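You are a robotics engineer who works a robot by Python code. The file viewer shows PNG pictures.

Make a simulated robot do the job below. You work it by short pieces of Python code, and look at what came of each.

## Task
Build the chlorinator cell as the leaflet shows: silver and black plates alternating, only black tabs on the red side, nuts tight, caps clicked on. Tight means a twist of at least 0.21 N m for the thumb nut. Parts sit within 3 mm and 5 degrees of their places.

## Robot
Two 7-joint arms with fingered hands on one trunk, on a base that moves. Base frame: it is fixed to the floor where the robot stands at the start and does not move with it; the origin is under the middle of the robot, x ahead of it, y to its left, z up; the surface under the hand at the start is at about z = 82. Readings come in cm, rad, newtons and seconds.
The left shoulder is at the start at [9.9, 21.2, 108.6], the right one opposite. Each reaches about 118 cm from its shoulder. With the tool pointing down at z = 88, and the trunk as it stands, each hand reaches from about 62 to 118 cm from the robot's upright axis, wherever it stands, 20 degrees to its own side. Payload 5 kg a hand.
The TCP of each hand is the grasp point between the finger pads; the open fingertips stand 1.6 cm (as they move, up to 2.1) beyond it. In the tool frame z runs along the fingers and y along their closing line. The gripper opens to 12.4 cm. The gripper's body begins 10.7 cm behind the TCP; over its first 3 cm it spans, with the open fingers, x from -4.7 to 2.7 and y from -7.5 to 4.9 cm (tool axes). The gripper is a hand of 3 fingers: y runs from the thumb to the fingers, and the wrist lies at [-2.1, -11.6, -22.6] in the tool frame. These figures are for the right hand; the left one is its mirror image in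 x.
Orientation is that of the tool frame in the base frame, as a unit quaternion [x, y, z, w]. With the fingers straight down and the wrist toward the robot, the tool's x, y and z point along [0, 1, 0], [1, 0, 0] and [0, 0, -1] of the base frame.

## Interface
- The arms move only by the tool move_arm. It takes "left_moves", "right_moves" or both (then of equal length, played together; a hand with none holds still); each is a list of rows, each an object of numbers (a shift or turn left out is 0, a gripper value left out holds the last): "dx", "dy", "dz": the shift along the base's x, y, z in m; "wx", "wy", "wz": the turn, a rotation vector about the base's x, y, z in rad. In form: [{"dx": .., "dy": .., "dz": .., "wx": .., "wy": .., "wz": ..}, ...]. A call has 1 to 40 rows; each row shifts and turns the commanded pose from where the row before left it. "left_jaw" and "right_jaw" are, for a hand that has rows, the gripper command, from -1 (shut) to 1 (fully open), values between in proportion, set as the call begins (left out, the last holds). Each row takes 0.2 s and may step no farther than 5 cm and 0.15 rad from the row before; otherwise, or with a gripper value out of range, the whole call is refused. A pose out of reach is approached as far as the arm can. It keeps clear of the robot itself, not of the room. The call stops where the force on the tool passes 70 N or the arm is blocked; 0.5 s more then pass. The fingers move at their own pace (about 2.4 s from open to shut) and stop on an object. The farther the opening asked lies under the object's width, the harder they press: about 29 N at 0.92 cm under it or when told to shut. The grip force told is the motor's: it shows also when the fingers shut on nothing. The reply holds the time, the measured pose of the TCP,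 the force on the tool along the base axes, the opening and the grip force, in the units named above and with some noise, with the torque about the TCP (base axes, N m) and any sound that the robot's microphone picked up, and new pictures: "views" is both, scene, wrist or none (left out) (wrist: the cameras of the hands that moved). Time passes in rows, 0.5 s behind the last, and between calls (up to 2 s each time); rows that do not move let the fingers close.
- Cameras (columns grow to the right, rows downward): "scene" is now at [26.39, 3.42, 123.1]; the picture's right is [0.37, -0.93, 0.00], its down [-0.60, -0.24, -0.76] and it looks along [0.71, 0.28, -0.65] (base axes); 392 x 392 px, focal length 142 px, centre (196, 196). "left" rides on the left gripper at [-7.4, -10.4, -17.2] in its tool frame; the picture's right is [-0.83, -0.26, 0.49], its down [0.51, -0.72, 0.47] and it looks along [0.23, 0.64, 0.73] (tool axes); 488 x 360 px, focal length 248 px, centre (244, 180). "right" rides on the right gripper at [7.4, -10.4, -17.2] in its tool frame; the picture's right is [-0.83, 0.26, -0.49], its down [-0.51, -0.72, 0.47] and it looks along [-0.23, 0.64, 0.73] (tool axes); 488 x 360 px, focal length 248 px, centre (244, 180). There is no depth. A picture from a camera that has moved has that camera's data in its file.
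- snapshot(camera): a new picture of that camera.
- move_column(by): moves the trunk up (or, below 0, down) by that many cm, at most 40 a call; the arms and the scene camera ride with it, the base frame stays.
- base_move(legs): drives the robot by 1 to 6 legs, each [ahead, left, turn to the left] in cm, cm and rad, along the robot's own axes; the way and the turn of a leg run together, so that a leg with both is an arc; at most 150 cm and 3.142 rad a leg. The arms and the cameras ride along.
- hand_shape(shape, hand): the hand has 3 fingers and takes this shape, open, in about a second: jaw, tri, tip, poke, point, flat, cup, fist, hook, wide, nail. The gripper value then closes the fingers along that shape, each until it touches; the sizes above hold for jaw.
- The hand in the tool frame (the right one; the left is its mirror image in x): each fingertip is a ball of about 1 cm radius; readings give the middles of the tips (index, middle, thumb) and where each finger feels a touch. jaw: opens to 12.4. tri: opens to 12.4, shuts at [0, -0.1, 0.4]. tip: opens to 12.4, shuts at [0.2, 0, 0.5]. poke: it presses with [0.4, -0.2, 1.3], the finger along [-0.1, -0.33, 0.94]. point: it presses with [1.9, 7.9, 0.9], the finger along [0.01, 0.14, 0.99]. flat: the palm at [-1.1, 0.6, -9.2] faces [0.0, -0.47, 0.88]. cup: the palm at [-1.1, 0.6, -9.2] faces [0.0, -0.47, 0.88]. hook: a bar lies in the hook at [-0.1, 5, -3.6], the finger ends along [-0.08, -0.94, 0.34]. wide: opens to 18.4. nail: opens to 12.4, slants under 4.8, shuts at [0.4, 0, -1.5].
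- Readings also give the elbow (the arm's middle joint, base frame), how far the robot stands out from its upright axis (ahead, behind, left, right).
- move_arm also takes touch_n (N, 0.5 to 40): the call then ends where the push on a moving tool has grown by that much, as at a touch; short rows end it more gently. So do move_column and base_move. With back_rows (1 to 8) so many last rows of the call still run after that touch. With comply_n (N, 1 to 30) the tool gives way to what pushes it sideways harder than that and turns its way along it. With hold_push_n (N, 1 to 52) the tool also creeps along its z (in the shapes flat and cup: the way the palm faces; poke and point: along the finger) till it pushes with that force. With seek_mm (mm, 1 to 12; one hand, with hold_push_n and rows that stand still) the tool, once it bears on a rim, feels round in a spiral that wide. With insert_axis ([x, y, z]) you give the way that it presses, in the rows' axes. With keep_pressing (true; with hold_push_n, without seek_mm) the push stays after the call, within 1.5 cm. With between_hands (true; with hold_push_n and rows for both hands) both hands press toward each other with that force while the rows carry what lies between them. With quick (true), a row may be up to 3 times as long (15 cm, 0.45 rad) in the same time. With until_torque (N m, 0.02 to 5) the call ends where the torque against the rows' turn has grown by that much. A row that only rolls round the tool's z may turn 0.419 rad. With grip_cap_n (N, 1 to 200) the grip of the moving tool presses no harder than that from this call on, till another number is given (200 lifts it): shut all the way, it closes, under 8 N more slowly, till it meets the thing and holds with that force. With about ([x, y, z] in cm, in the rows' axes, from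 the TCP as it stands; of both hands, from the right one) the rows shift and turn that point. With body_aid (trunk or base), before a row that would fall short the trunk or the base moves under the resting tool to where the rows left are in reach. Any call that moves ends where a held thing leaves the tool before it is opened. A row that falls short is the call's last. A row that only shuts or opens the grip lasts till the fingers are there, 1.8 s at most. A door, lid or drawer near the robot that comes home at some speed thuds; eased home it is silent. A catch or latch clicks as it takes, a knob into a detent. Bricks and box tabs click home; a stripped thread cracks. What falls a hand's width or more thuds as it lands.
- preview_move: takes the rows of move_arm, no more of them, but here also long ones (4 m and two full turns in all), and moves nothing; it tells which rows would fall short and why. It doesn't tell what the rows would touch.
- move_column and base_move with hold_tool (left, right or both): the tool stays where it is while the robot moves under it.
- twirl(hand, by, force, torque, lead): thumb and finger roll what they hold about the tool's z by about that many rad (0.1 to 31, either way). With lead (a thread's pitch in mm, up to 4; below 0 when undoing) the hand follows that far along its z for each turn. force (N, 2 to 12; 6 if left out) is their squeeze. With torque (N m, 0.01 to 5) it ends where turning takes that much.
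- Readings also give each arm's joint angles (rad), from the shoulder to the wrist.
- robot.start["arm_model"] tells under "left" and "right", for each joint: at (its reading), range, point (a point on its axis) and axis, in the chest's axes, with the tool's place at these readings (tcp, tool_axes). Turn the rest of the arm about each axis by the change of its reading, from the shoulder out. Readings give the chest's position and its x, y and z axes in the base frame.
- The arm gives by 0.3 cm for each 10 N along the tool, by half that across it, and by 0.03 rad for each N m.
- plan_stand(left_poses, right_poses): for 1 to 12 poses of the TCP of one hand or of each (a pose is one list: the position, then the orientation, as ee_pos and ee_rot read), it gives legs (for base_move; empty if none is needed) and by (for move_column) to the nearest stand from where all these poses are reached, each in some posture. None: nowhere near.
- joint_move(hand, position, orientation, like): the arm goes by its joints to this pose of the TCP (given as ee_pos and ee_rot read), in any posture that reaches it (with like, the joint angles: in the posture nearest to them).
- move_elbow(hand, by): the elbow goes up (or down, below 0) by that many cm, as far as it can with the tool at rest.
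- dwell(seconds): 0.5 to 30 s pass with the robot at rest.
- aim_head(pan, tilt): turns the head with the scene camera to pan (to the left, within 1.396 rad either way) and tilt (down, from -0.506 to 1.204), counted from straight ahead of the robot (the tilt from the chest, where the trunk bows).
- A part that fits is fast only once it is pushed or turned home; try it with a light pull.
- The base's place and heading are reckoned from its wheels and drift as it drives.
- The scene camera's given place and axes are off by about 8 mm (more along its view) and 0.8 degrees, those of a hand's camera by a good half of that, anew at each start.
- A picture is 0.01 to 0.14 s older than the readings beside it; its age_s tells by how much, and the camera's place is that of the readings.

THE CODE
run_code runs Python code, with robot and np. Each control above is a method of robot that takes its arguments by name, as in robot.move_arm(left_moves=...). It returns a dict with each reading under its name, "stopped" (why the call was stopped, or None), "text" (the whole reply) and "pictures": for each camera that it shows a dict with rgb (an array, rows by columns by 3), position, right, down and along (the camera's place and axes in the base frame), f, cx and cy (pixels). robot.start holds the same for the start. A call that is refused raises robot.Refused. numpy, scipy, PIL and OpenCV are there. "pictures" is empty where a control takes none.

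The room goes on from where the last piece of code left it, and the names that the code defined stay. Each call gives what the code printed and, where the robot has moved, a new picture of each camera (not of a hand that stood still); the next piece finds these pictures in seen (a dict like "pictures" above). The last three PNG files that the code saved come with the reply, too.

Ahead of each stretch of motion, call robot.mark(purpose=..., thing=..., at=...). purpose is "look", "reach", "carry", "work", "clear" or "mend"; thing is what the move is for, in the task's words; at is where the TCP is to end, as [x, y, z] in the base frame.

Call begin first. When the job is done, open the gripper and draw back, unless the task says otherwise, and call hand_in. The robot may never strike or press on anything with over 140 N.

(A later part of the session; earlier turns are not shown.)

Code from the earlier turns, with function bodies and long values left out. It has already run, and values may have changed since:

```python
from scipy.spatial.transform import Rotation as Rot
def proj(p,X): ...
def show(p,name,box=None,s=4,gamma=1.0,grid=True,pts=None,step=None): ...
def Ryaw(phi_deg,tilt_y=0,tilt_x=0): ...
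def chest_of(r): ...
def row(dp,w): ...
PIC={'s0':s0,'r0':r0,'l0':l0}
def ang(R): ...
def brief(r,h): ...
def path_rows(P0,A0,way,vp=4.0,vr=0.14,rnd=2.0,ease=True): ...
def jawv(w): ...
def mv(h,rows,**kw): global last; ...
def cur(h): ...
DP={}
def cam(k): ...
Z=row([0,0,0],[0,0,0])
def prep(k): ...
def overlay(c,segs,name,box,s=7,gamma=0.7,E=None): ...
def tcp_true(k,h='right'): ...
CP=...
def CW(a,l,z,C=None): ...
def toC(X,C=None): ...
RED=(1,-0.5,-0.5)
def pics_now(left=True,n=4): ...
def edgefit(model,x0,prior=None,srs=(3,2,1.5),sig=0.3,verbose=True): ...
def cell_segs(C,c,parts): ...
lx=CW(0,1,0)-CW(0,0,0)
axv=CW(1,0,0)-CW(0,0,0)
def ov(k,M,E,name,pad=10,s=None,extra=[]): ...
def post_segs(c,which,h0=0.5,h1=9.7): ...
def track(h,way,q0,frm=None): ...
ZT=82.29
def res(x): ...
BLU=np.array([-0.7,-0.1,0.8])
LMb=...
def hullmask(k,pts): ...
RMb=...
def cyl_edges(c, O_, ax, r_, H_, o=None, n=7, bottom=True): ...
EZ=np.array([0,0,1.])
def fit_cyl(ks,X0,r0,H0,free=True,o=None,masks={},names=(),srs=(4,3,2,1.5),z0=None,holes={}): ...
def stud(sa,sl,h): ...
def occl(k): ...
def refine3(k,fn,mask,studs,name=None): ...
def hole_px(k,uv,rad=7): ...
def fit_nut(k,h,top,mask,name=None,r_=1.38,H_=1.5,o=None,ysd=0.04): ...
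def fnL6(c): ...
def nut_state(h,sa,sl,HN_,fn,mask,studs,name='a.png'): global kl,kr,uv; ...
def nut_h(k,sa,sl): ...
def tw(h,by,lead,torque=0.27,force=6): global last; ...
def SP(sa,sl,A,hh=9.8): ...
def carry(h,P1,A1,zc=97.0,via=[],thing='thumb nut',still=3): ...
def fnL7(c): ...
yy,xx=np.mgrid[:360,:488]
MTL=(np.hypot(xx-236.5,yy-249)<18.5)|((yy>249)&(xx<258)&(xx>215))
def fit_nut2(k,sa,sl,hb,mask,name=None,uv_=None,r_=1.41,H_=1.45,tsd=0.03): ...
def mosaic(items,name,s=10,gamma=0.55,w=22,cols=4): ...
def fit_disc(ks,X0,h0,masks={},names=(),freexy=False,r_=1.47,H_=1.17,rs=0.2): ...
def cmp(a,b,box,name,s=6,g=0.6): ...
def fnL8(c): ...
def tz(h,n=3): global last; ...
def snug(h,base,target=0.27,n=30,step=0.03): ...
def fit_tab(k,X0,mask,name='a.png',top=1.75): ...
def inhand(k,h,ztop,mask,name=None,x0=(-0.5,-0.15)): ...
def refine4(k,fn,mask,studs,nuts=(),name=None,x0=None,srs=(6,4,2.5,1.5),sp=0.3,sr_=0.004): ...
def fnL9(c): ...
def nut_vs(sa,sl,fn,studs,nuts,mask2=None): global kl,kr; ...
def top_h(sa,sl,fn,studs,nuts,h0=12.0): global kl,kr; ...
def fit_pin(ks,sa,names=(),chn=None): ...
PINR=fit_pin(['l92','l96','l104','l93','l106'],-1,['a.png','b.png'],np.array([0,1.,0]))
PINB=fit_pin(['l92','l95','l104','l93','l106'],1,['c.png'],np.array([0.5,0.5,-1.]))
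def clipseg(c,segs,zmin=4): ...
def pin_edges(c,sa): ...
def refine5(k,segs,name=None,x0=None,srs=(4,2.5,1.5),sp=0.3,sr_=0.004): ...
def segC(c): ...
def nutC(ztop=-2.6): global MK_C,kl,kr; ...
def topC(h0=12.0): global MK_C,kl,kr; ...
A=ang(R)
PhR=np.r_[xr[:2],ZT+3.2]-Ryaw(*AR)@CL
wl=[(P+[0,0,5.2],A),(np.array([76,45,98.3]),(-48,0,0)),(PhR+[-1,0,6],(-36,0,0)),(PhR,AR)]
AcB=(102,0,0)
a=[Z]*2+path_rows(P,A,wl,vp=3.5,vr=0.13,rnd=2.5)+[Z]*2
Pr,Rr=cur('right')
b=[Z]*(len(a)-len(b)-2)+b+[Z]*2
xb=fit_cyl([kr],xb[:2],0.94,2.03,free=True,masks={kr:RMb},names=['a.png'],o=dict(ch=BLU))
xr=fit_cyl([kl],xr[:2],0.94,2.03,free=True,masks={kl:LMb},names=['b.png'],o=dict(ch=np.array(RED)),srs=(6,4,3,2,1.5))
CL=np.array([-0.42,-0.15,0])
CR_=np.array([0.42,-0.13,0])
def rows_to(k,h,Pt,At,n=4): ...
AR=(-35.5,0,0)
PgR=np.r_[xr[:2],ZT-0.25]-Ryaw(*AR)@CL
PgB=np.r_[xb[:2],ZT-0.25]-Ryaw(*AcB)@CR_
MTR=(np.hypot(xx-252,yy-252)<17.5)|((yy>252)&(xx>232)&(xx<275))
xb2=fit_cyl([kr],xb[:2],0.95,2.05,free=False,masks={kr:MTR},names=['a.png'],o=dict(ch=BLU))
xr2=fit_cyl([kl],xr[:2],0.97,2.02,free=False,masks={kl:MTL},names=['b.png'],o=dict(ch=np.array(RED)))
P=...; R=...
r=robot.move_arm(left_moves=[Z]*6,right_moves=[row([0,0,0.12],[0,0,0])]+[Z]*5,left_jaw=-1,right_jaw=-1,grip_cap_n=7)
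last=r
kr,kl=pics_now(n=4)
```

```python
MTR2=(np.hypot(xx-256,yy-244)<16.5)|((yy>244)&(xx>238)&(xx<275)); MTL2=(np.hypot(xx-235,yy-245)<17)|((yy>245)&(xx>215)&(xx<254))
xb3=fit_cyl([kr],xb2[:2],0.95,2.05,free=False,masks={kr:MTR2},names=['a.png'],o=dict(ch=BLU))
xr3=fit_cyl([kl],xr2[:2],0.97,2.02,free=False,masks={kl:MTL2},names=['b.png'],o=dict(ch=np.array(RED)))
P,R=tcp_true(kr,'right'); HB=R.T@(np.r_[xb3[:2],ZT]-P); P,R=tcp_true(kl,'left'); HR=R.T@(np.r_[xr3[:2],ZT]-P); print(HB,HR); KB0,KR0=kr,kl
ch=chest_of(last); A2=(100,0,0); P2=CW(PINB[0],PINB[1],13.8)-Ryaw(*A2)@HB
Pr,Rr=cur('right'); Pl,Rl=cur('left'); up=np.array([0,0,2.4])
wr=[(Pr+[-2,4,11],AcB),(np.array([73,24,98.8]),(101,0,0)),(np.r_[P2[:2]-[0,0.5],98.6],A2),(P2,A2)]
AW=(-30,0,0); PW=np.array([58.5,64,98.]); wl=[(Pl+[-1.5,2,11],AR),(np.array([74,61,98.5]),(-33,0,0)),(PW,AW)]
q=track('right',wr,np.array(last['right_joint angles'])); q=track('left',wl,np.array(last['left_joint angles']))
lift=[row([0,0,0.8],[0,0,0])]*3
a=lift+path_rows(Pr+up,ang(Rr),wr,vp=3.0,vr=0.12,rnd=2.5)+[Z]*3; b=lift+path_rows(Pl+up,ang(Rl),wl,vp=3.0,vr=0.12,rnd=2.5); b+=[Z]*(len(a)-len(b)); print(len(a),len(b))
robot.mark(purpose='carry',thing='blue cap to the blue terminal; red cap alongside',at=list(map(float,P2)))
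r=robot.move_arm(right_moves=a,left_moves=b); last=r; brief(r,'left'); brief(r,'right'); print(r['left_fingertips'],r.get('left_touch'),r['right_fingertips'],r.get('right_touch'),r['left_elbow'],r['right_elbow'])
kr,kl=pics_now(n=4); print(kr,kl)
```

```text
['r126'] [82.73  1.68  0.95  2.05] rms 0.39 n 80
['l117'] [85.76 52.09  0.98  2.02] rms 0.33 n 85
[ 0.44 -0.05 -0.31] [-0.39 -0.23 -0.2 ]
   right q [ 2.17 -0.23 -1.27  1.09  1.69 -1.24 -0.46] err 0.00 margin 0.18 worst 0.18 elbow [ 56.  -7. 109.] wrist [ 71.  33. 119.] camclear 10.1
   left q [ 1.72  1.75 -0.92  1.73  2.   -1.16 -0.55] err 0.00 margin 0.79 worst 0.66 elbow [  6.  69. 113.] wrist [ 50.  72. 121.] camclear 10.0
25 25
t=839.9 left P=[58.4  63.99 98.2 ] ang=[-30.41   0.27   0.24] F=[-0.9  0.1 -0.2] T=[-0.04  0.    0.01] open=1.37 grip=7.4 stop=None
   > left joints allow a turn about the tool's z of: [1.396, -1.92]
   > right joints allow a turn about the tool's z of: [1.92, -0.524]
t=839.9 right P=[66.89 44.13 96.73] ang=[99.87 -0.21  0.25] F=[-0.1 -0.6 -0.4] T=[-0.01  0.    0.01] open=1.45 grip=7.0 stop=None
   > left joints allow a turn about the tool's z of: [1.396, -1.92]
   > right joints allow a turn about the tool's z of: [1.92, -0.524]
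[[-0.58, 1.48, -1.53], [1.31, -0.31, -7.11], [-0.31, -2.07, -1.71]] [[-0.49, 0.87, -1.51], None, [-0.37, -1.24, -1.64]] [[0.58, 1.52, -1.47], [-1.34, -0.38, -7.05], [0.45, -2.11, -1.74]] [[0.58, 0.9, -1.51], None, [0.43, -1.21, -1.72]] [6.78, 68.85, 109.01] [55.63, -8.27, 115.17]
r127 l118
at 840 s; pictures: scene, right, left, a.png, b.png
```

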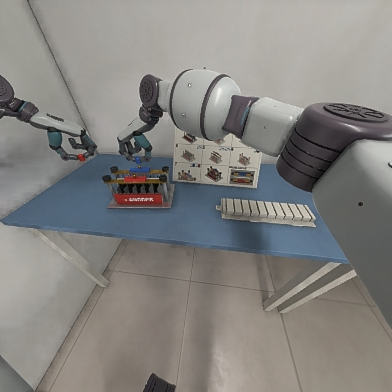

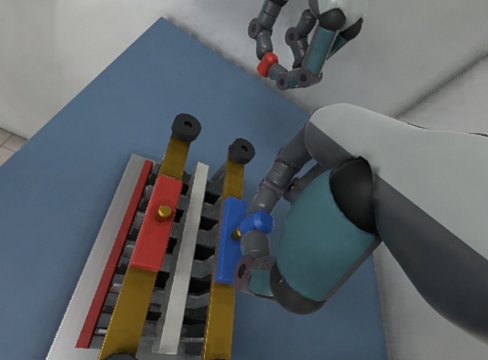

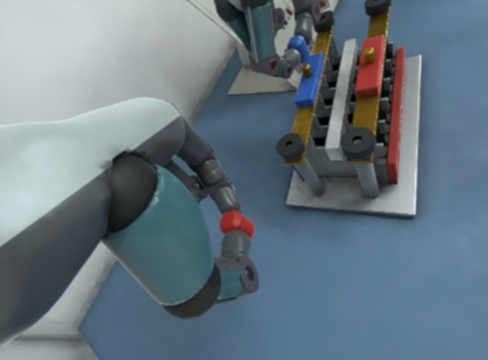

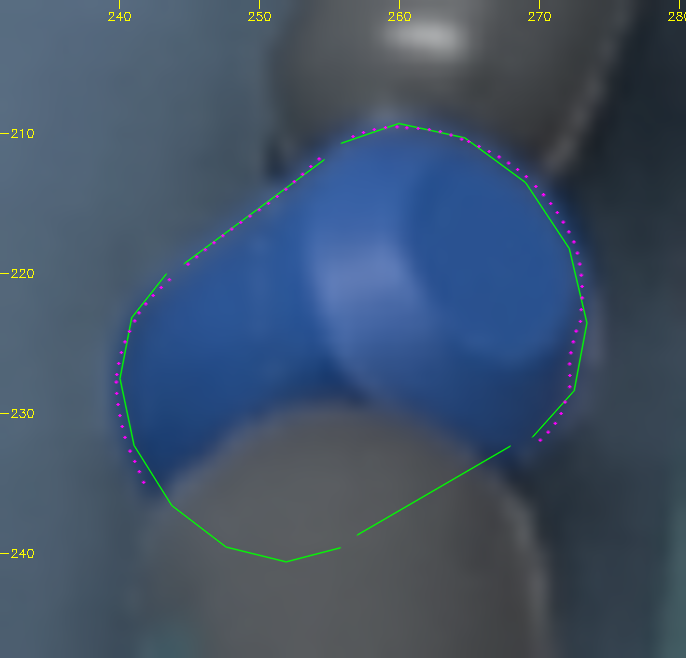

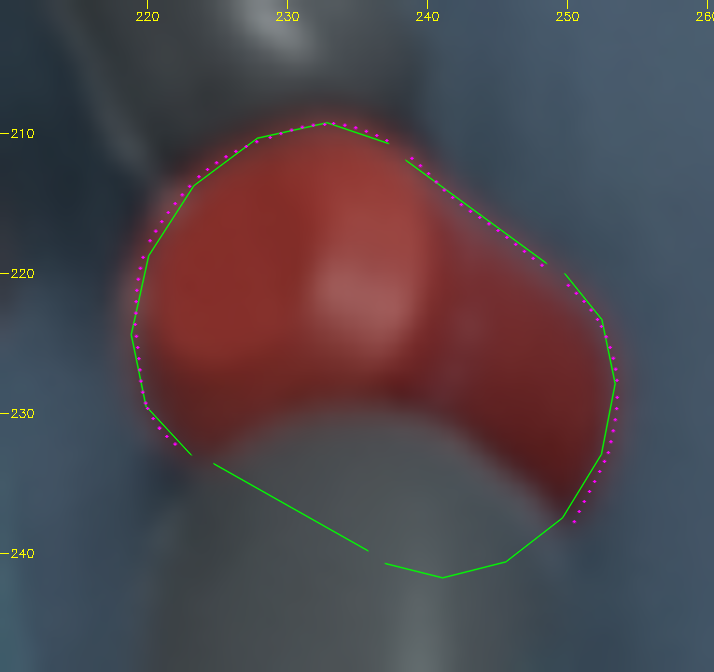

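```python
def nut_edges(c,sa,sl,mask=None): return [(A,B,dict(o,mask=mask)) for A,B,o in cyl_edges(c,stud(sa,sl,10.71),EZ,1.44,1.14,None,n=6)]
def mk_segs(k,base,nuts,pins,mask,posts=()):
    c0=cam(k); S=clipseg(c0,cell_segs(CP,c0,base)); mk=mask|occl(k)
    for s in nuts: mk=mk|hullmask(k,[stud(*s,z_)+1.7*np.array([np.cos(t_),np.sin(t_),0]) for t_ in np.linspace(0,6.28,12) for z_ in (10.5,12)])
    def f(c): return [(A,B,dict(o,mask=mk,**({'srmax':9} if 'srmax' in o else {}))) for A,B,o in S+post_segs(c,posts)]+[e for s in nuts for e in nut_edges(c,*s,mask)]+[(A,B,dict(o,mask=mask)) for s in pins for A,B,o in pin_edges(c,s)]
    return f
def cap_mask(k,O_,g=0.15): return hullmask(k,[O_+np.array([(0.95+g)*np.cos(t_),(0.95+g)*np.sin(t_),z_]) for t_ in np.linspace(0,6.28,14) for z_ in (-g,2.2)])
def capB_est(k):
    P,R=tcp_true(k,'right'); return P+R@HB
def ref_blue(name=True):
    DP[kr]=DP.get('r'+str(int(kr[1:])-1),np.zeros(6)); DP[kl]=DP.get('l'+str(int(kl[1:])-1),np.zeros(6))
    O_=capB_est(kr)
    refine5(kr,mk_segs(kr,['bN','rtoC','rLt','rRt'],[(1,1),(-1,1)],[-1],RMb|MTR2),'a.png' if name else None,x0=DP[kr],srs=(6,4,2.5,1.5))
    O_=capB_est(kr)
    refine5(kl,mk_segs(kl,['bN','bLL','rLt'],[(1,1),(-1,1),(-1,-1)],[-1,1],LMb|cap_mask(kl,O_,0.3),posts=[(1,1,0.5,8),(-1,1,0.5,7)]),'b.png' if name else None,x0=DP[kl],srs=(6,4,2.5,1.5))
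    return O_
O_=ref_blue(); print('own cam',toC(O_)-[PINB[0],PINB[1],0])
q=proj(cam(kl),O_).astype(int); overlay(cam(kl),[(A,B) for A,B,o in cyl_edges(cam(kl),O_,EZ,0.95,2.05,None,n=8)+pin_edges(cam(kl),1)],'c.png',(q[0]-30,q[1]-30,q[0]+30,q[1]+35),12,0.6)
```

```text
r127 dp [-0.27  0.05  0.25 -0.43 -0.2  -0.75] n 42 rms 0.3 [ 0.4 -0.8  0.1 -0.1 -0.  -0.1 -0.  -0.   0.1  0.1  0.1  0.1  0.7  0.6 -0.3  0.1  0.  -0.1  0.1  0.2  0.2  0.   0.2  0.   0.1  0.  -0.2 -0.1  0.1
  0.3 -0.4 -0.1  0.2  0.3 -0.3  0.7 -0.2  0.8  0.2  0.2  0.1  0.1]
l118 dp [ 0.04  0.25 -0.02 -0.2  -0.18 -0.3 ] n 61 rms 0.39 [ 0.2 -0.   0.3  0.3 -0.1  0.8 -0.1 -0.3 -0.2 -0.2 -0.1  0.2  0.4 -0.6 -0.1 -0.3 -0.7 -0.4 -0.1 -0.  -0.5  0.4  0.1  0.1  0.3  0.1  0.3  0.   0.1
  0.6  1.2  0.3  0.2  0.   0.6 -0.2 -0.2 -0.3  0.6  0.6  0.  -0.8  0.1 -0.1  0.3  0.1  0.3  0.1  0.6  0.2 -0.3  0.3 -0.3 -0.4 -0.3  0.3  0.7 -0.5
  0.  -0.  -0.2]
own cam [ 0.1  -0.1  13.99]
at 840 s; pictures: a.png, b.png, c.png
```

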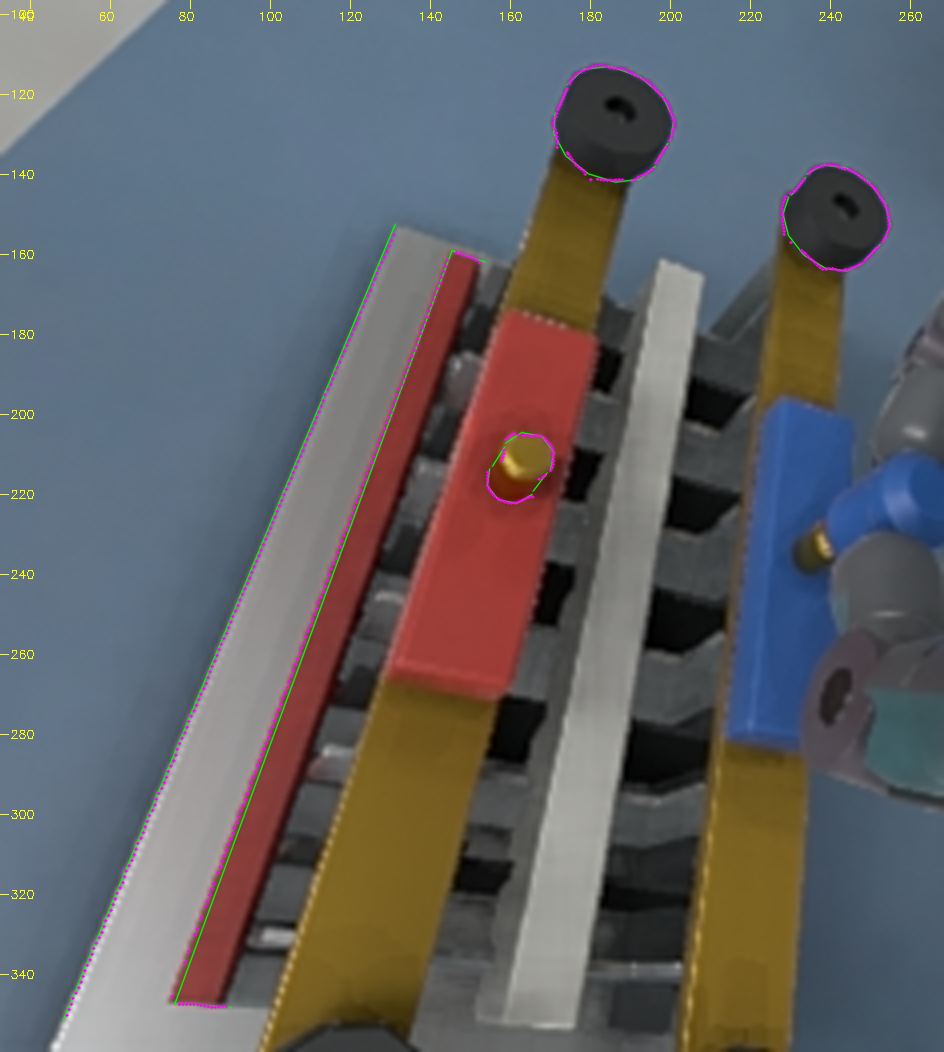

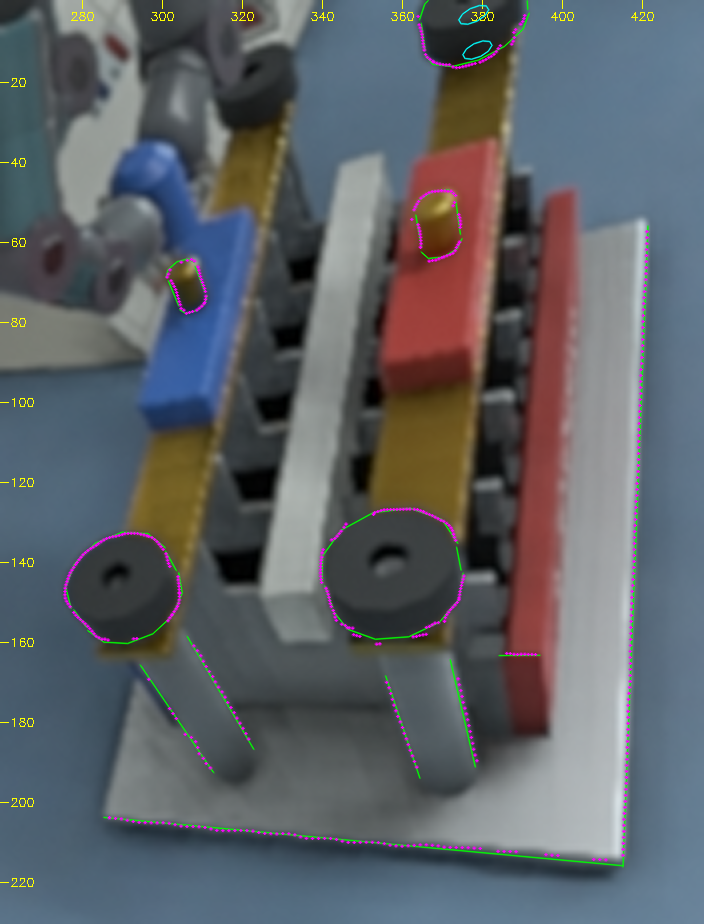

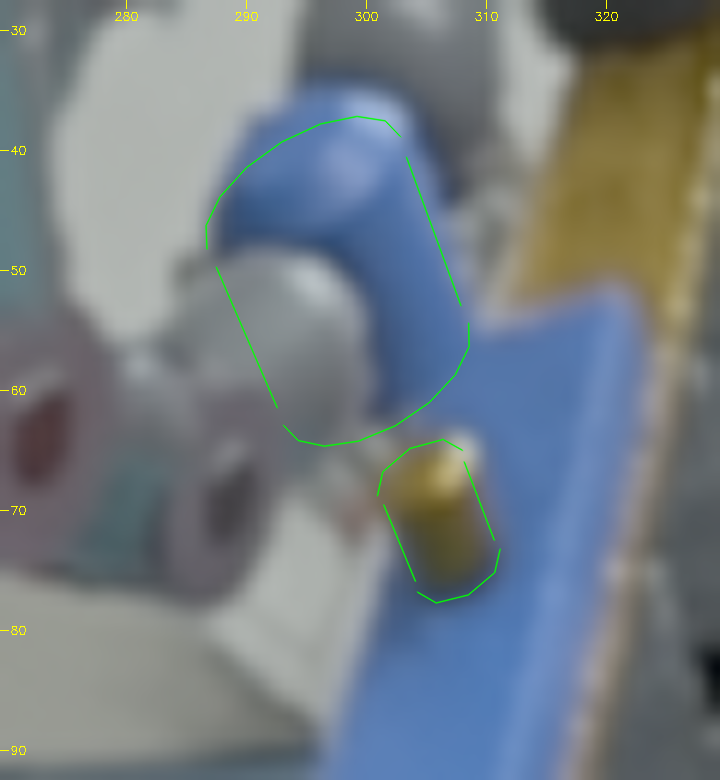

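```python
def cap_inhand(k,h,H0,chn,mask,r_=0.955,H_=2.05,name=None):
    P,R=tcp_true(k,h); c=prep(k); up=-R[:,2]
    m_=lambda x:[(c,A,B,dict(oo,mask=mask)) for A,B,oo in cyl_edges(c,P+R@[x[0],x[1],H0[2]],up,r_,H_,dict(ch=chn,minG=3),n=6)]
    x,E=edgefit(m_,[H0[0],H0[1]],lambda x:(x-H0[:2])/0.5,srs=(2.5,1.5),verbose=False); O_=P+R@[x[0],x[1],H0[2]]
    if name: ov(k,m_(x),E,name,pad=16,s=12,extra=[(A,B,(0,255,255)) for A,B,o in pin_edges(c,1 if h=='right' else -1)])
    print(k,'in hand',x); return O_
O_=cap_inhand(kr,'right',HB,BLU,MTR2|((xx<252)&(yy<222))|(xx<246),name='a.png'); print(toC(O_)-[PINB[0],PINB[1],0])
cmp(PIC[KB0],PIC[kr],(225,200,285,245),'b.png',s=8)
```

```text
r127 in hand [ 0.47 -0.1 ]
[ 0.05 -0.13 13.99]
at 840 s; pictures: a.png, b.png
```

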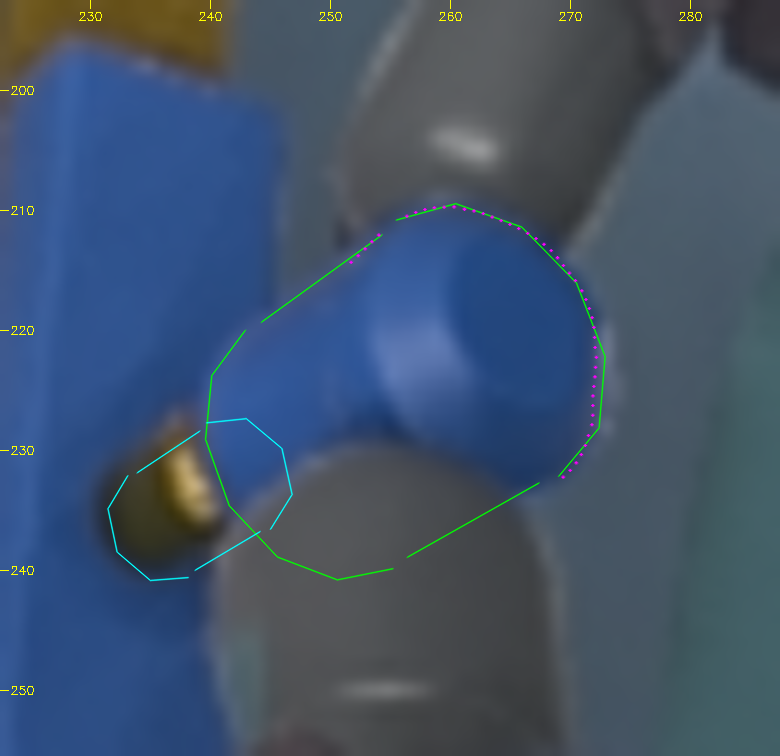

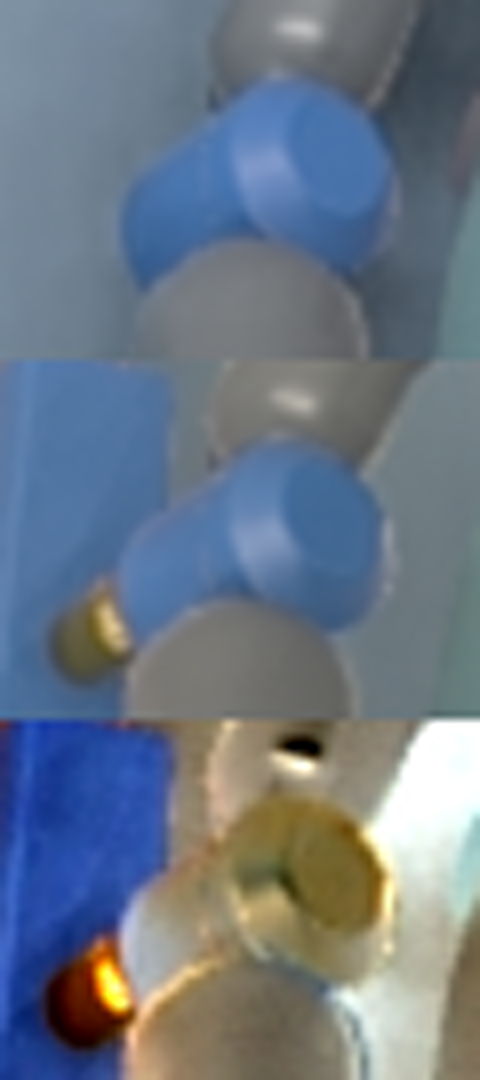

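```python
d=-0.07*axv+0.17*lx+[0,0,-0.75]; HB=np.array([0.47,-0.1,-0.31])
r=mv('right',[row(d*[1,1,0.5],[0,0,0]),row(d*[0,0,0.5],[0,0,0])]+[Z]*3,grip_cap_n=14); print(r['right_fingertips'],r.get('right_touch'))
kr,kl=pics_now(n=4); O_=ref_blue(False); O_=cap_inhand(kr,'right',HB,BLU,MTR2|((xx<252)&(yy<222))|(xx<246),name='a.png'); print(toC(O_)-[PINB[0],PINB[1],0])
q=proj(cam(kl),O_).astype(int); overlay(cam(kl),[(A,B) for A,B,o in cyl_edges(cam(kl),O_,EZ,0.95,2.05,None,n=8)+pin_edges(cam(kl),1)],'c.png',(q[0]-30,q[1]-30,q[0]+30,q[1]+35),12,0.6)
```

```text
t=840.9 right P=[66.68 44.23 95.93] ang=[99.87 -0.22  0.13] F=[ 0.2 -0.2  0.1] T=[0.   0.02 0.01] open=1.22 grip=14.1 stop=None
   > right joints allow a turn about the tool's z of: [1.92, -0.524]
[[0.65, 1.57, -1.4], [-1.34, -0.38, -7.05], [0.23, -2.0, -1.61]] [[0.57, 0.83, -1.49], None, [0.37, -1.22, -1.67]]
r128 dp [-0.21  0.04  0.13 -0.19 -0.17 -0.59] n 42 rms 0.3 [ 0.8 -0.4  0.2 -0.   0.   0.  -0.  -0.   0.1  0.2 -0.   0.   0.6  0.8  0.   0.3 -0.1 -0.2  0.1  0.1 -0.   0.   0.2 -0.1  0.1  0.1 -0.1  0.2 -0.3
 -0.4 -0.2 -0.1  0.2  0.1  0.2  0.3  0.2  0.7  0.1  0.3  0.5  0.5]
l119 dp [ 0.05  0.26 -0.03 -0.19 -0.23 -0.36] n 55 rms 0.34 [ 0.2 -0.  -0.   0.3 -0.2  0.7 -0.1 -0.2 -0.1 -0.2 -0.1  0.1  0.4  0.1 -0.1 -0.3 -1.  -0.1 -0.  -0.3  0.3  0.2  0.1 -0.1  0.1  0.5 -0.2  0.3 -0.6
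 -0.1  0.1  0.1  0.2 -0.1 -0.3 -0.1  0.5  0.6 -0.8 -0.6  0.2  0.   0.2  0.3  0.3  0.4  0.4  0.2 -0.2  0.4  0.7 -0.5  0.   0.  -0.1]
r128 in hand [ 0.5  -0.11]
[-0.03  0.09 13.15]
at 841 s; pictures: scene, right, a.png, c.png
```

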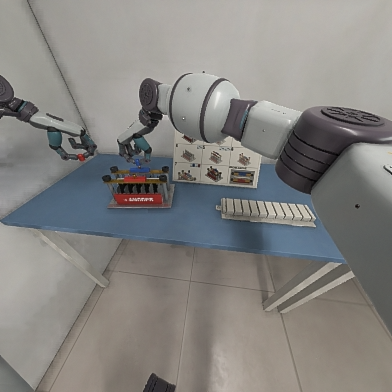

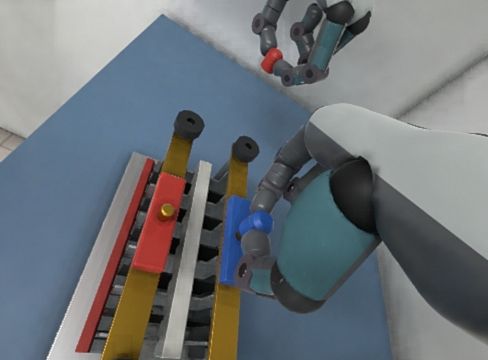

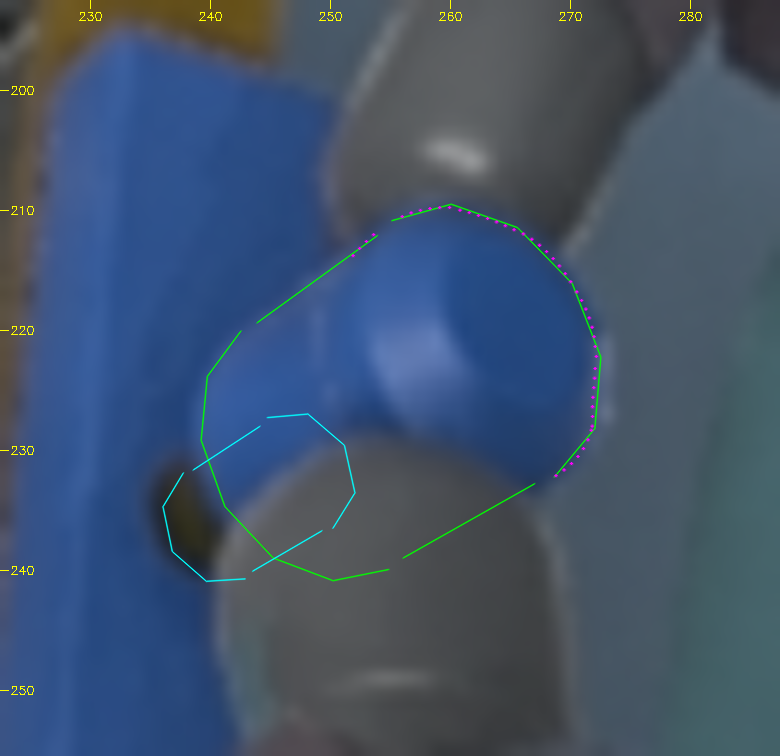

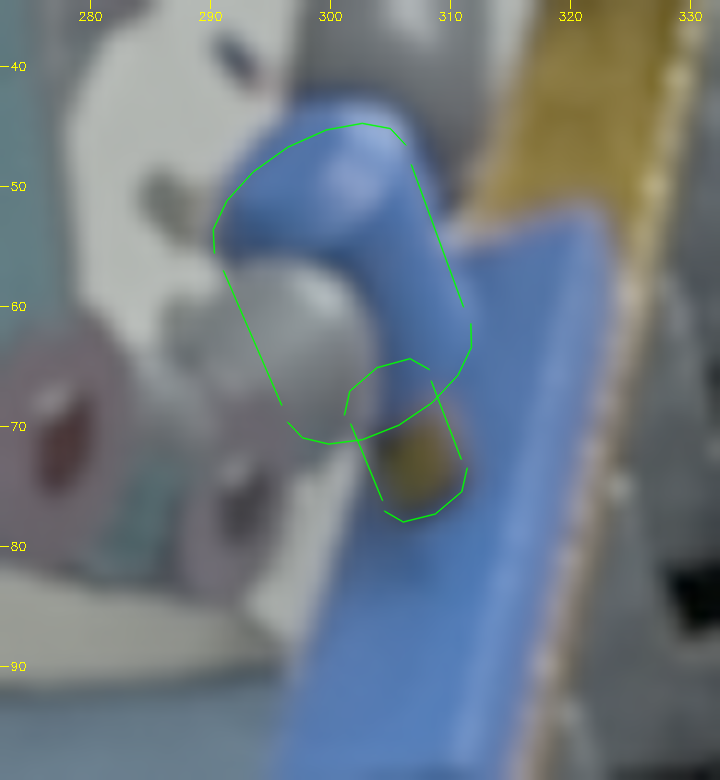

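```python
r=mv('right',[row([0,0,-0.15],[0,0,0])]*12,touch_n=4); print(r['right_fingertips'],r.get('right_touch'))
def look_blue():
    global kr,kl
    kr,kl=pics_now(n=4); O_=ref_blue(False); O_=cap_inhand(kr,'right',HB,BLU,MTR2|((xx<252)&(yy<222))|(xx<246),name='a.png'); print('cap bottom vs pin',toC(O_)-[PINB[0],PINB[1],0])
    q=proj(cam(kl),O_).astype(int); overlay(cam(kl),[(A,B) for A,B,o in cyl_edges(cam(kl),O_,EZ,0.95,2.05,None,n=8)+pin_edges(cam(kl),1)],'c.png',(q[0]-30,q[1]-30,q[0]+30,q[1]+35),12,0.6); return O_
O_=look_blue()
```

```text
t=843.7 right P=[66.78 44.29 94.28] ang=[99.76 -0.21  0.25] F=[-0.6 -0.2  3.7] T=[-0.02  0.04 -0.03] open=1.23 grip=14.1 stop=None
   > right joints allow a turn about the tool's z of: [1.92, -0.524]
[[0.59, 1.43, -1.42], [-1.34, -0.38, -7.05], [0.23, -2.0, -1.61]] [[0.63, 0.74, -1.38], None, [0.41, -1.18, -1.67]]
r129 dp [-0.15  0.14  0.21 -0.25 -0.06 -0.67] n 42 rms 0.31 [ 0.4 -0.8  0.1  0.   0.1  0.1 -0.1 -0.  -0.   0.1 -0.   0.   0.8  0.7  0.2  0.4 -0.  -0.1  0.1  0.1  0.1  0.2  0.1  0.2  0.1  0.1 -0.2  0.5  0.4
  0.2 -0.2 -0.1 -0.  -0.2  0.3  0.5  0.7  0.3  0.1  0.   0.1  0.3]
l120 dp [ 0.07  0.23 -0.02 -0.12 -0.21 -0.38] n 51 rms 0.39 [ 0.2  0.1 -0.   0.3 -0.1  0.7 -0.1 -0.2 -0.1 -0.1 -0.   0.1  0.3 -0.   0.  -0.1 -0.5 -0.2  0.3  0.1 -0.5  0.3  0.1  0.2 -0.2  0.1  0.8 -0.   0.
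 -0.8  1.1  0.7  0.  -0.1  0.1  0.  -0.4 -0.1  0.7  0.8 -0.8 -0.6  0.1  0.1  0.   0.2  0.3  0.4  0.7  0.4 -0.1]
r129 in hand [ 0.49 -0.09]
cap bottom vs pin [-0.05  0.1  11.49]
at 844 s; pictures: scene, right, a.png, c.png
```

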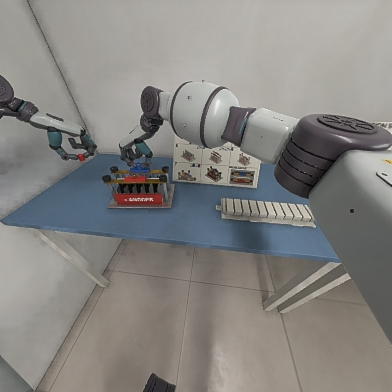

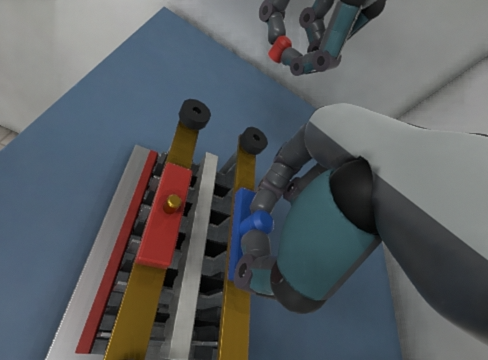

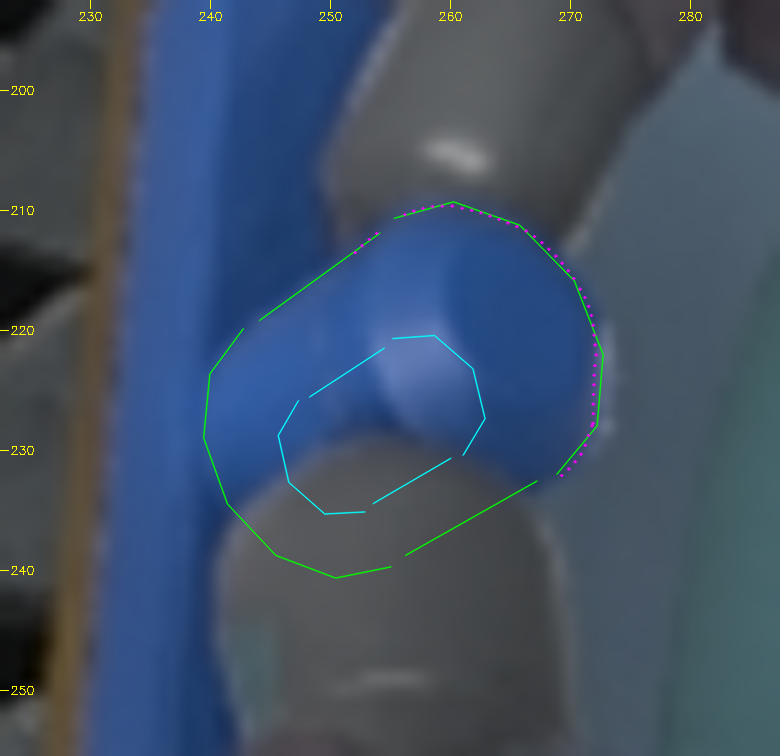

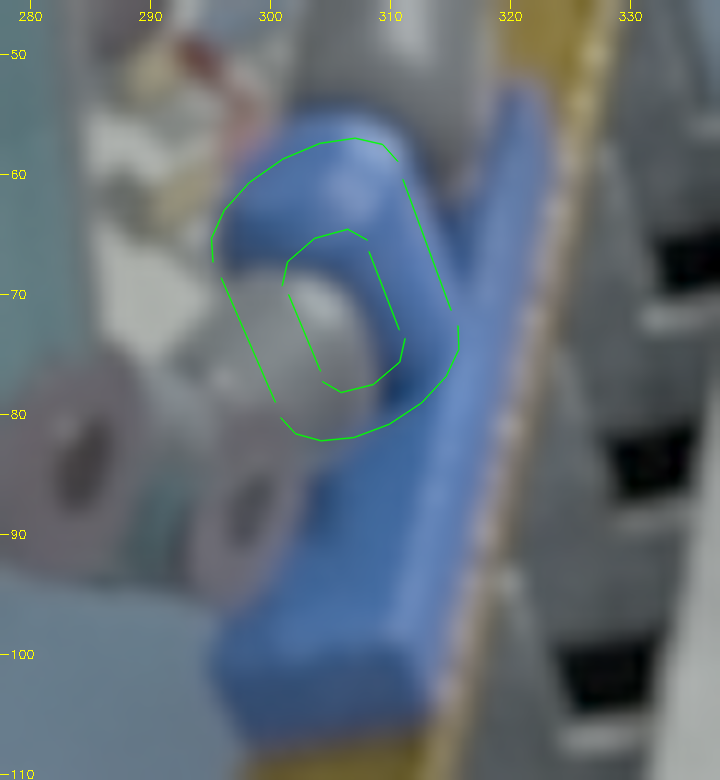

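```python
robot.mark(purpose='work',thing='blue cap',at=list(map(float,cur('right')[0]-[0,0,0.15])))
r=mv('right',[Z]*5,hold_push_n=13,grip_cap_n=20); print(r['right_fingertips'],r.get('right_touch'),r['right_mean force']); print([k for k in r if not k.startswith(('left','right'))])
O_=look_blue()
```

```text
t=844.8 right P=[66.73 44.39 94.2 ] ang=[99.76 -0.23  0.02] F=[ 0.7  2.7 13.3] T=[0.07 0.1  0.01] open=1.37 grip=19.9 stop=None
   > right joints allow a turn about the tool's z of: [1.92, -0.524]
   > heard: snap
[[0.52, 1.43, -1.51], [-1.34, -0.38, -7.05], [0.23, -2.03, -1.76]] [[0.38, 0.76, -1.1], None, [0.3, -1.19, -1.54]] [0.87, 0.95, 9.2]
['stopped', 'text', 't', 'trunk travel left (down, up)', 'robot x, y, heading', 'stands out', 'chest position', 'chest axes', 'head pan, tilt', 'heard', 'pictures']
r130 dp [-0.07  0.01  0.07 -0.15 -0.26 -0.65] n 41 rms 0.28 [ 1.  -0.7  0.1 -0.1  0.   0.   0.   0.1  0.2  0.   0.1  0.5  0.4  0.3  0.4 -0.1 -0.2  0.2  0.1  0.1  0.1  0.   0.1  0.1  0.2 -0.1  0.1  0.1 -0.1
 -0.1 -0.1 -0.1  0.2  0.2  0.4  0.5  0.5  0.2  0.1  0.2  0.3]
l121 dp [ 0.06  0.24  0.07 -0.06 -0.21 -0.39] n 51 rms 0.34 [ 0.1 -0.1  0.1  0.3  0.   0.8 -0.1 -0.3 -0.1 -0.2 -0.1  0.2  0.2 -0.4 -0.1 -0.1 -0.7 -0.4  0.2 -0.2 -0.3  0.2  0.2  0.1 -0.2  0.1  0.   0.2 -0.
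  0.6  0.   0.1 -0.2  0.2  0.  -0.2 -0.3  0.7  0.8 -0.3 -0.6  0.3 -0.2  0.1 -0.6  0.6  0.1  0.3  0.6  0.3 -0.2]
r130 in hand [ 0.39 -0.01]
cap bottom vs pin [ 0.05  0.27 11.31]
at 845 s; pictures: scene, a.png, c.png
```

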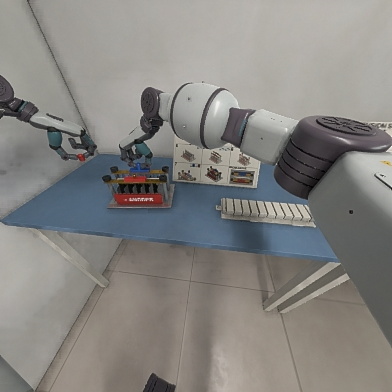

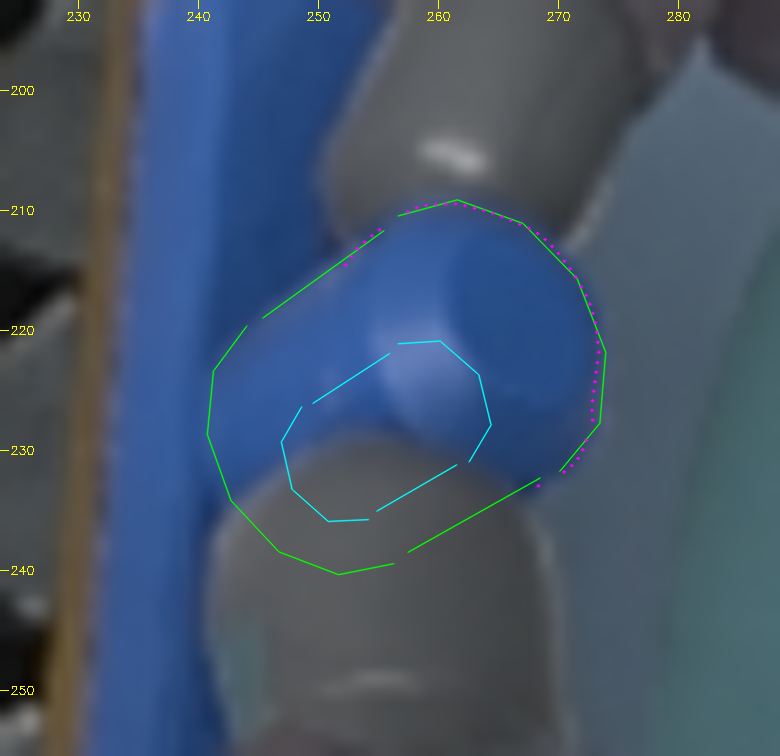

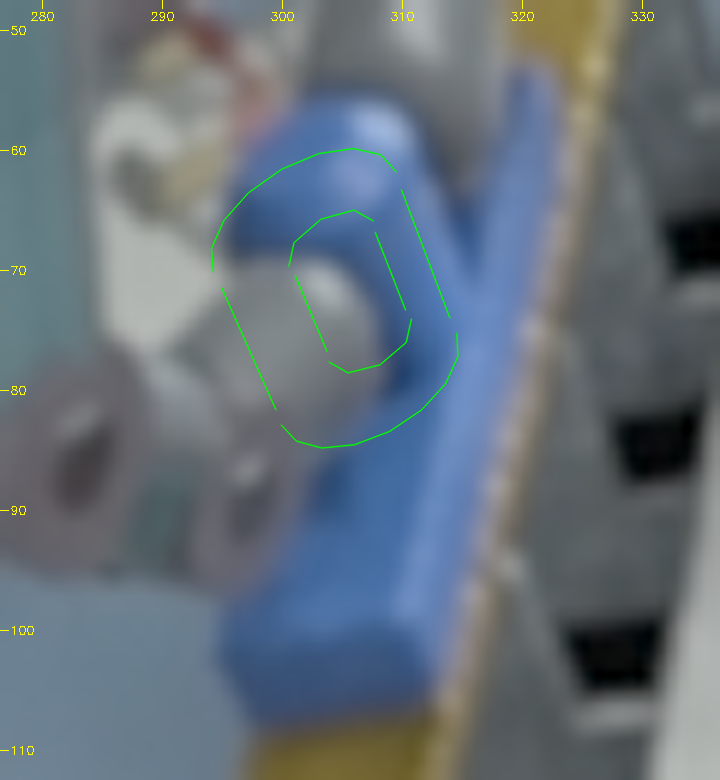

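```python
def pull_test(h,target=-2.5):
    global last
    r=robot.dwell(seconds=0.5); last=r; f0=r[h+'_mean force'][2]; z0=r[h+'_ee_pos'][2]; print('now',f0,z0)
    r=mv(h,[row([0,0,0.07],[0,0,0])]*14,touch_n=float(max(2.5,f0-target)))
    r=robot.dwell(seconds=0.6); last=r; print('pull',r[h+'_mean force'],'rose',r[h+'_ee_pos'][2]-z0,r.get('heard'),r.get(h+'_touch'))
pull_test('right'); O_=look_blue()
```

```text
now 13.14 94.2
t=848.4 right P=[66.78 44.31 94.23] ang=[99.98 -0.34  0.03] F=[-0.9  0.4 -2.3] T=[0.07 0.02 0.04] open=1.21 grip=19.6 stop=None
   > right joints allow a turn about the tool's z of: [1.92, -0.524]
pull [-0.71, 0.25, -2.09] rose 0.030000000000001137 None [[0.51, 0.8, -1.25], None, [0.41, -1.21, -1.59]]
r131 dp [-0.14  0.05  0.09 -0.27 -0.05 -0.57] n 42 rms 0.32 [ 0.5 -0.9  0.1 -0.   0.   0.1 -0.  -0.1  0.1  0.1  0.   0.   0.6  0.2  0.3  0.3 -0.  -0.2  0.1  0.2  0.1  0.1  0.3  0.1  0.1  0.2 -0.1  0.2 -0.
  0.  -0.2 -0.1 -0.2  0.4  0.2  0.4  0.8  1.   0.1  0.2  0.5  0.4]
l122 dp [ 0.09  0.33  0.03 -0.12 -0.2  -0.45] n 51 rms 0.36 [ 0.2  0.   0.1  0.3 -0.1  0.7 -0.  -0.2 -0.  -0.2 -0.1  0.1  0.3 -0.1 -0.1 -0.1 -0.4  0.4 -0.1 -0.2  0.3  0.2  0.2 -0.1  0.1  0.6  0.   0.1 -0.7
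  1.2 -0.2  0.   0.1  0.1  0.  -0.3 -0.2  0.6  0.8 -0.3 -0.7  0.1 -0.   0.2 -0.2  0.4  0.2  0.6  0.8  0.3 -0.2]
r131 in hand [ 0.47 -0.1 ]
cap bottom vs pin [-0.04  0.13 11.47]
at 849 s; pictures: scene, a.png, c.png
```

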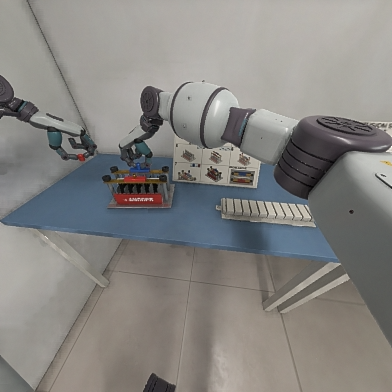

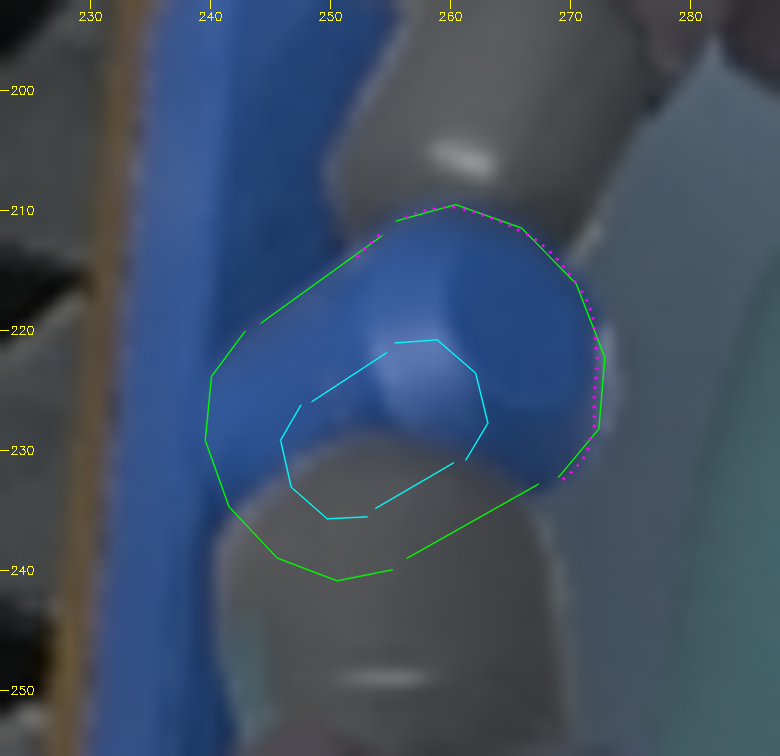

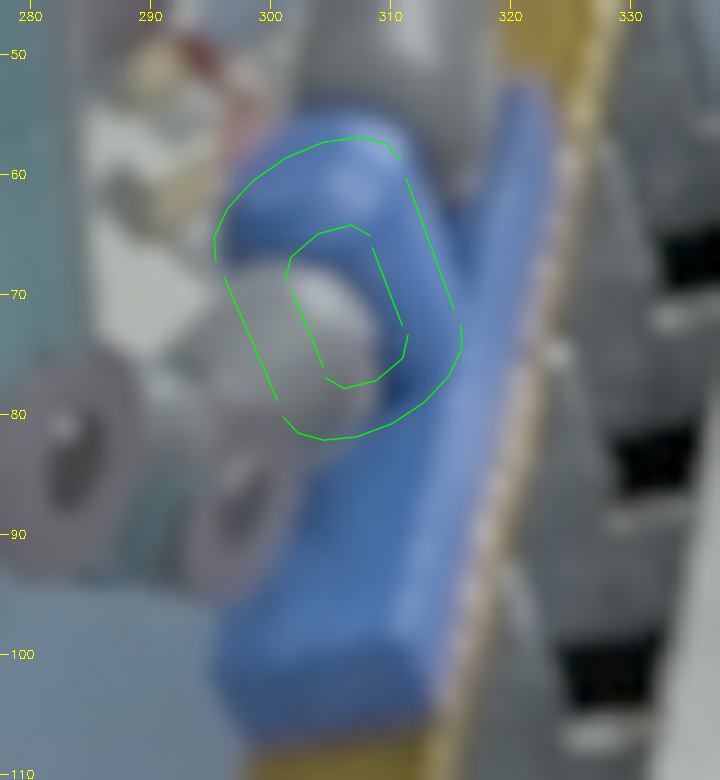

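```python
ch=chest_of(last); Pr,Rr=cur('right'); Pl,Rl=cur('left'); Ar=ang(Rr)
PE=CW(2,-27,15.5); wr=[(Pr+[0,0,4.8],Ar),(PE,(88,0,0))]
A3=(-55,0,0); P3=CW(PINR[0],PINR[1],13.8)-Ryaw(*A3)@HR-[0.05,0.15,0]
wl=[(np.r_[P3[:2]+[-0.3,2.5],98.6],(-53,0,0)),(P3,A3)]
track('right',wr,np.array(last['right_joint angles'])); track('left',wl,np.array(last['left_joint angles']))
a=[Z]*3+path_rows(Pr,Ar,wr,vp=3.0,vr=0.12,rnd=2.0); b=[Z]*7+path_rows(Pl,ang(Rl),wl,vp=2.6,vr=0.1,rnd=2.5)+[Z]*3; a+=[Z]*(len(b)-len(a))
def sim(P,R,rows,sg):
    pts=np.array([[0,2.5,-1.5],[0,7.3,-4.5],[0,5.5,-11],[0,-5,-3],[0,-5,-10],[0,0,-15],[-2.1*sg,-11.6,-22.6],[7.4*sg,-10.4,-17.2]]); out=[]
    for w in rows:
        P=P+100*np.array([w['dx'],w['dy'],w['dz']]); R=Rot.from_rotvec([w['wx'],w['wy'],w['wz']]).as_matrix()@R; out.append(P+pts@R.T)
    return np.array(out)
Sa,Sb=sim(Pr,Rr,a,1),sim(Pl,Rl,b,-1); dmin=np.linalg.norm(Sa[:,:,None]-Sb[:,None],axis=-1).min((1,2)); print(dmin.round(1))
assert dmin.min()>7.5
robot.mark(purpose='carry',thing='red cap to the red terminal; right hand draws back',at=list(map(float,P3)))
r=robot.move_arm(right_moves=a,left_moves=b,right_jaw=jawv(3.5)); last=r; brief(r,'left'); brief(r,'right'); print(r['left_fingertips'],r.get('left_touch'),r['left_elbow'],r['right_elbow'])
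kr,kl=pics_now(n=4); print(kr,kl)
```

```text
right q [ 2.09  0.25 -1.18  1.44  1.66 -1.32 -0.38] err 0.00 margin 0.65 worst 0.17 elbow [ 57. -30. 107.] wrist [ 77.   7. 121.] camclear 10.2
   left q [ 1.79  1.51 -0.94  2.    1.94 -1.21 -0.5 ] err 0.00 margin 0.52 worst 0.52 elbow [ 16.  69. 110.] wrist [ 55.  52. 119.] camclear 10.0
[ 9.4  9.4  9.4  8.9  9.  11.7 14.5 15.9 16.1 16.3 16.6 16.9 17.4 18.  17.2 15.4 14.7 14.7 14.7 14.7]
t=854.2 left P=[60.26 41.38 96.89] ang=[-54.72   0.07  -0.14] F=[-0.1  1.2 -0.1] T=[ 0.    0.01 -0.01] open=1.27 grip=7.1 stop=None
   > left joints allow a turn about the tool's z of: [2.618, -3.142]
   > right joints allow a turn about the tool's z of: [3.665, -2.094]
t=854.2 right P=[75.28 18.33 98.85] ang=[88.28  0.22  0.35] F=[ 0.6 -0.1 -0.2] T=[-0.01 -0.01 -0.01] open=3.65 grip=0.0 stop=None
   > left joints allow a turn about the tool's z of: [2.618, -3.142]
   > right joints allow a turn about the tool's z of: [3.665, -2.094]
[[-0.39, 1.42, -1.41], [1.31, -0.31, -7.11], [-0.51, -2.2, -1.59]] [[-0.55, 0.66, -1.48], None, [-0.42, -1.23, -1.61]] [15.11, 68.48, 111.0] [56.1, -31.75, 115.24]
r132 l123
at 854 s; pictures: scene, right, left
```

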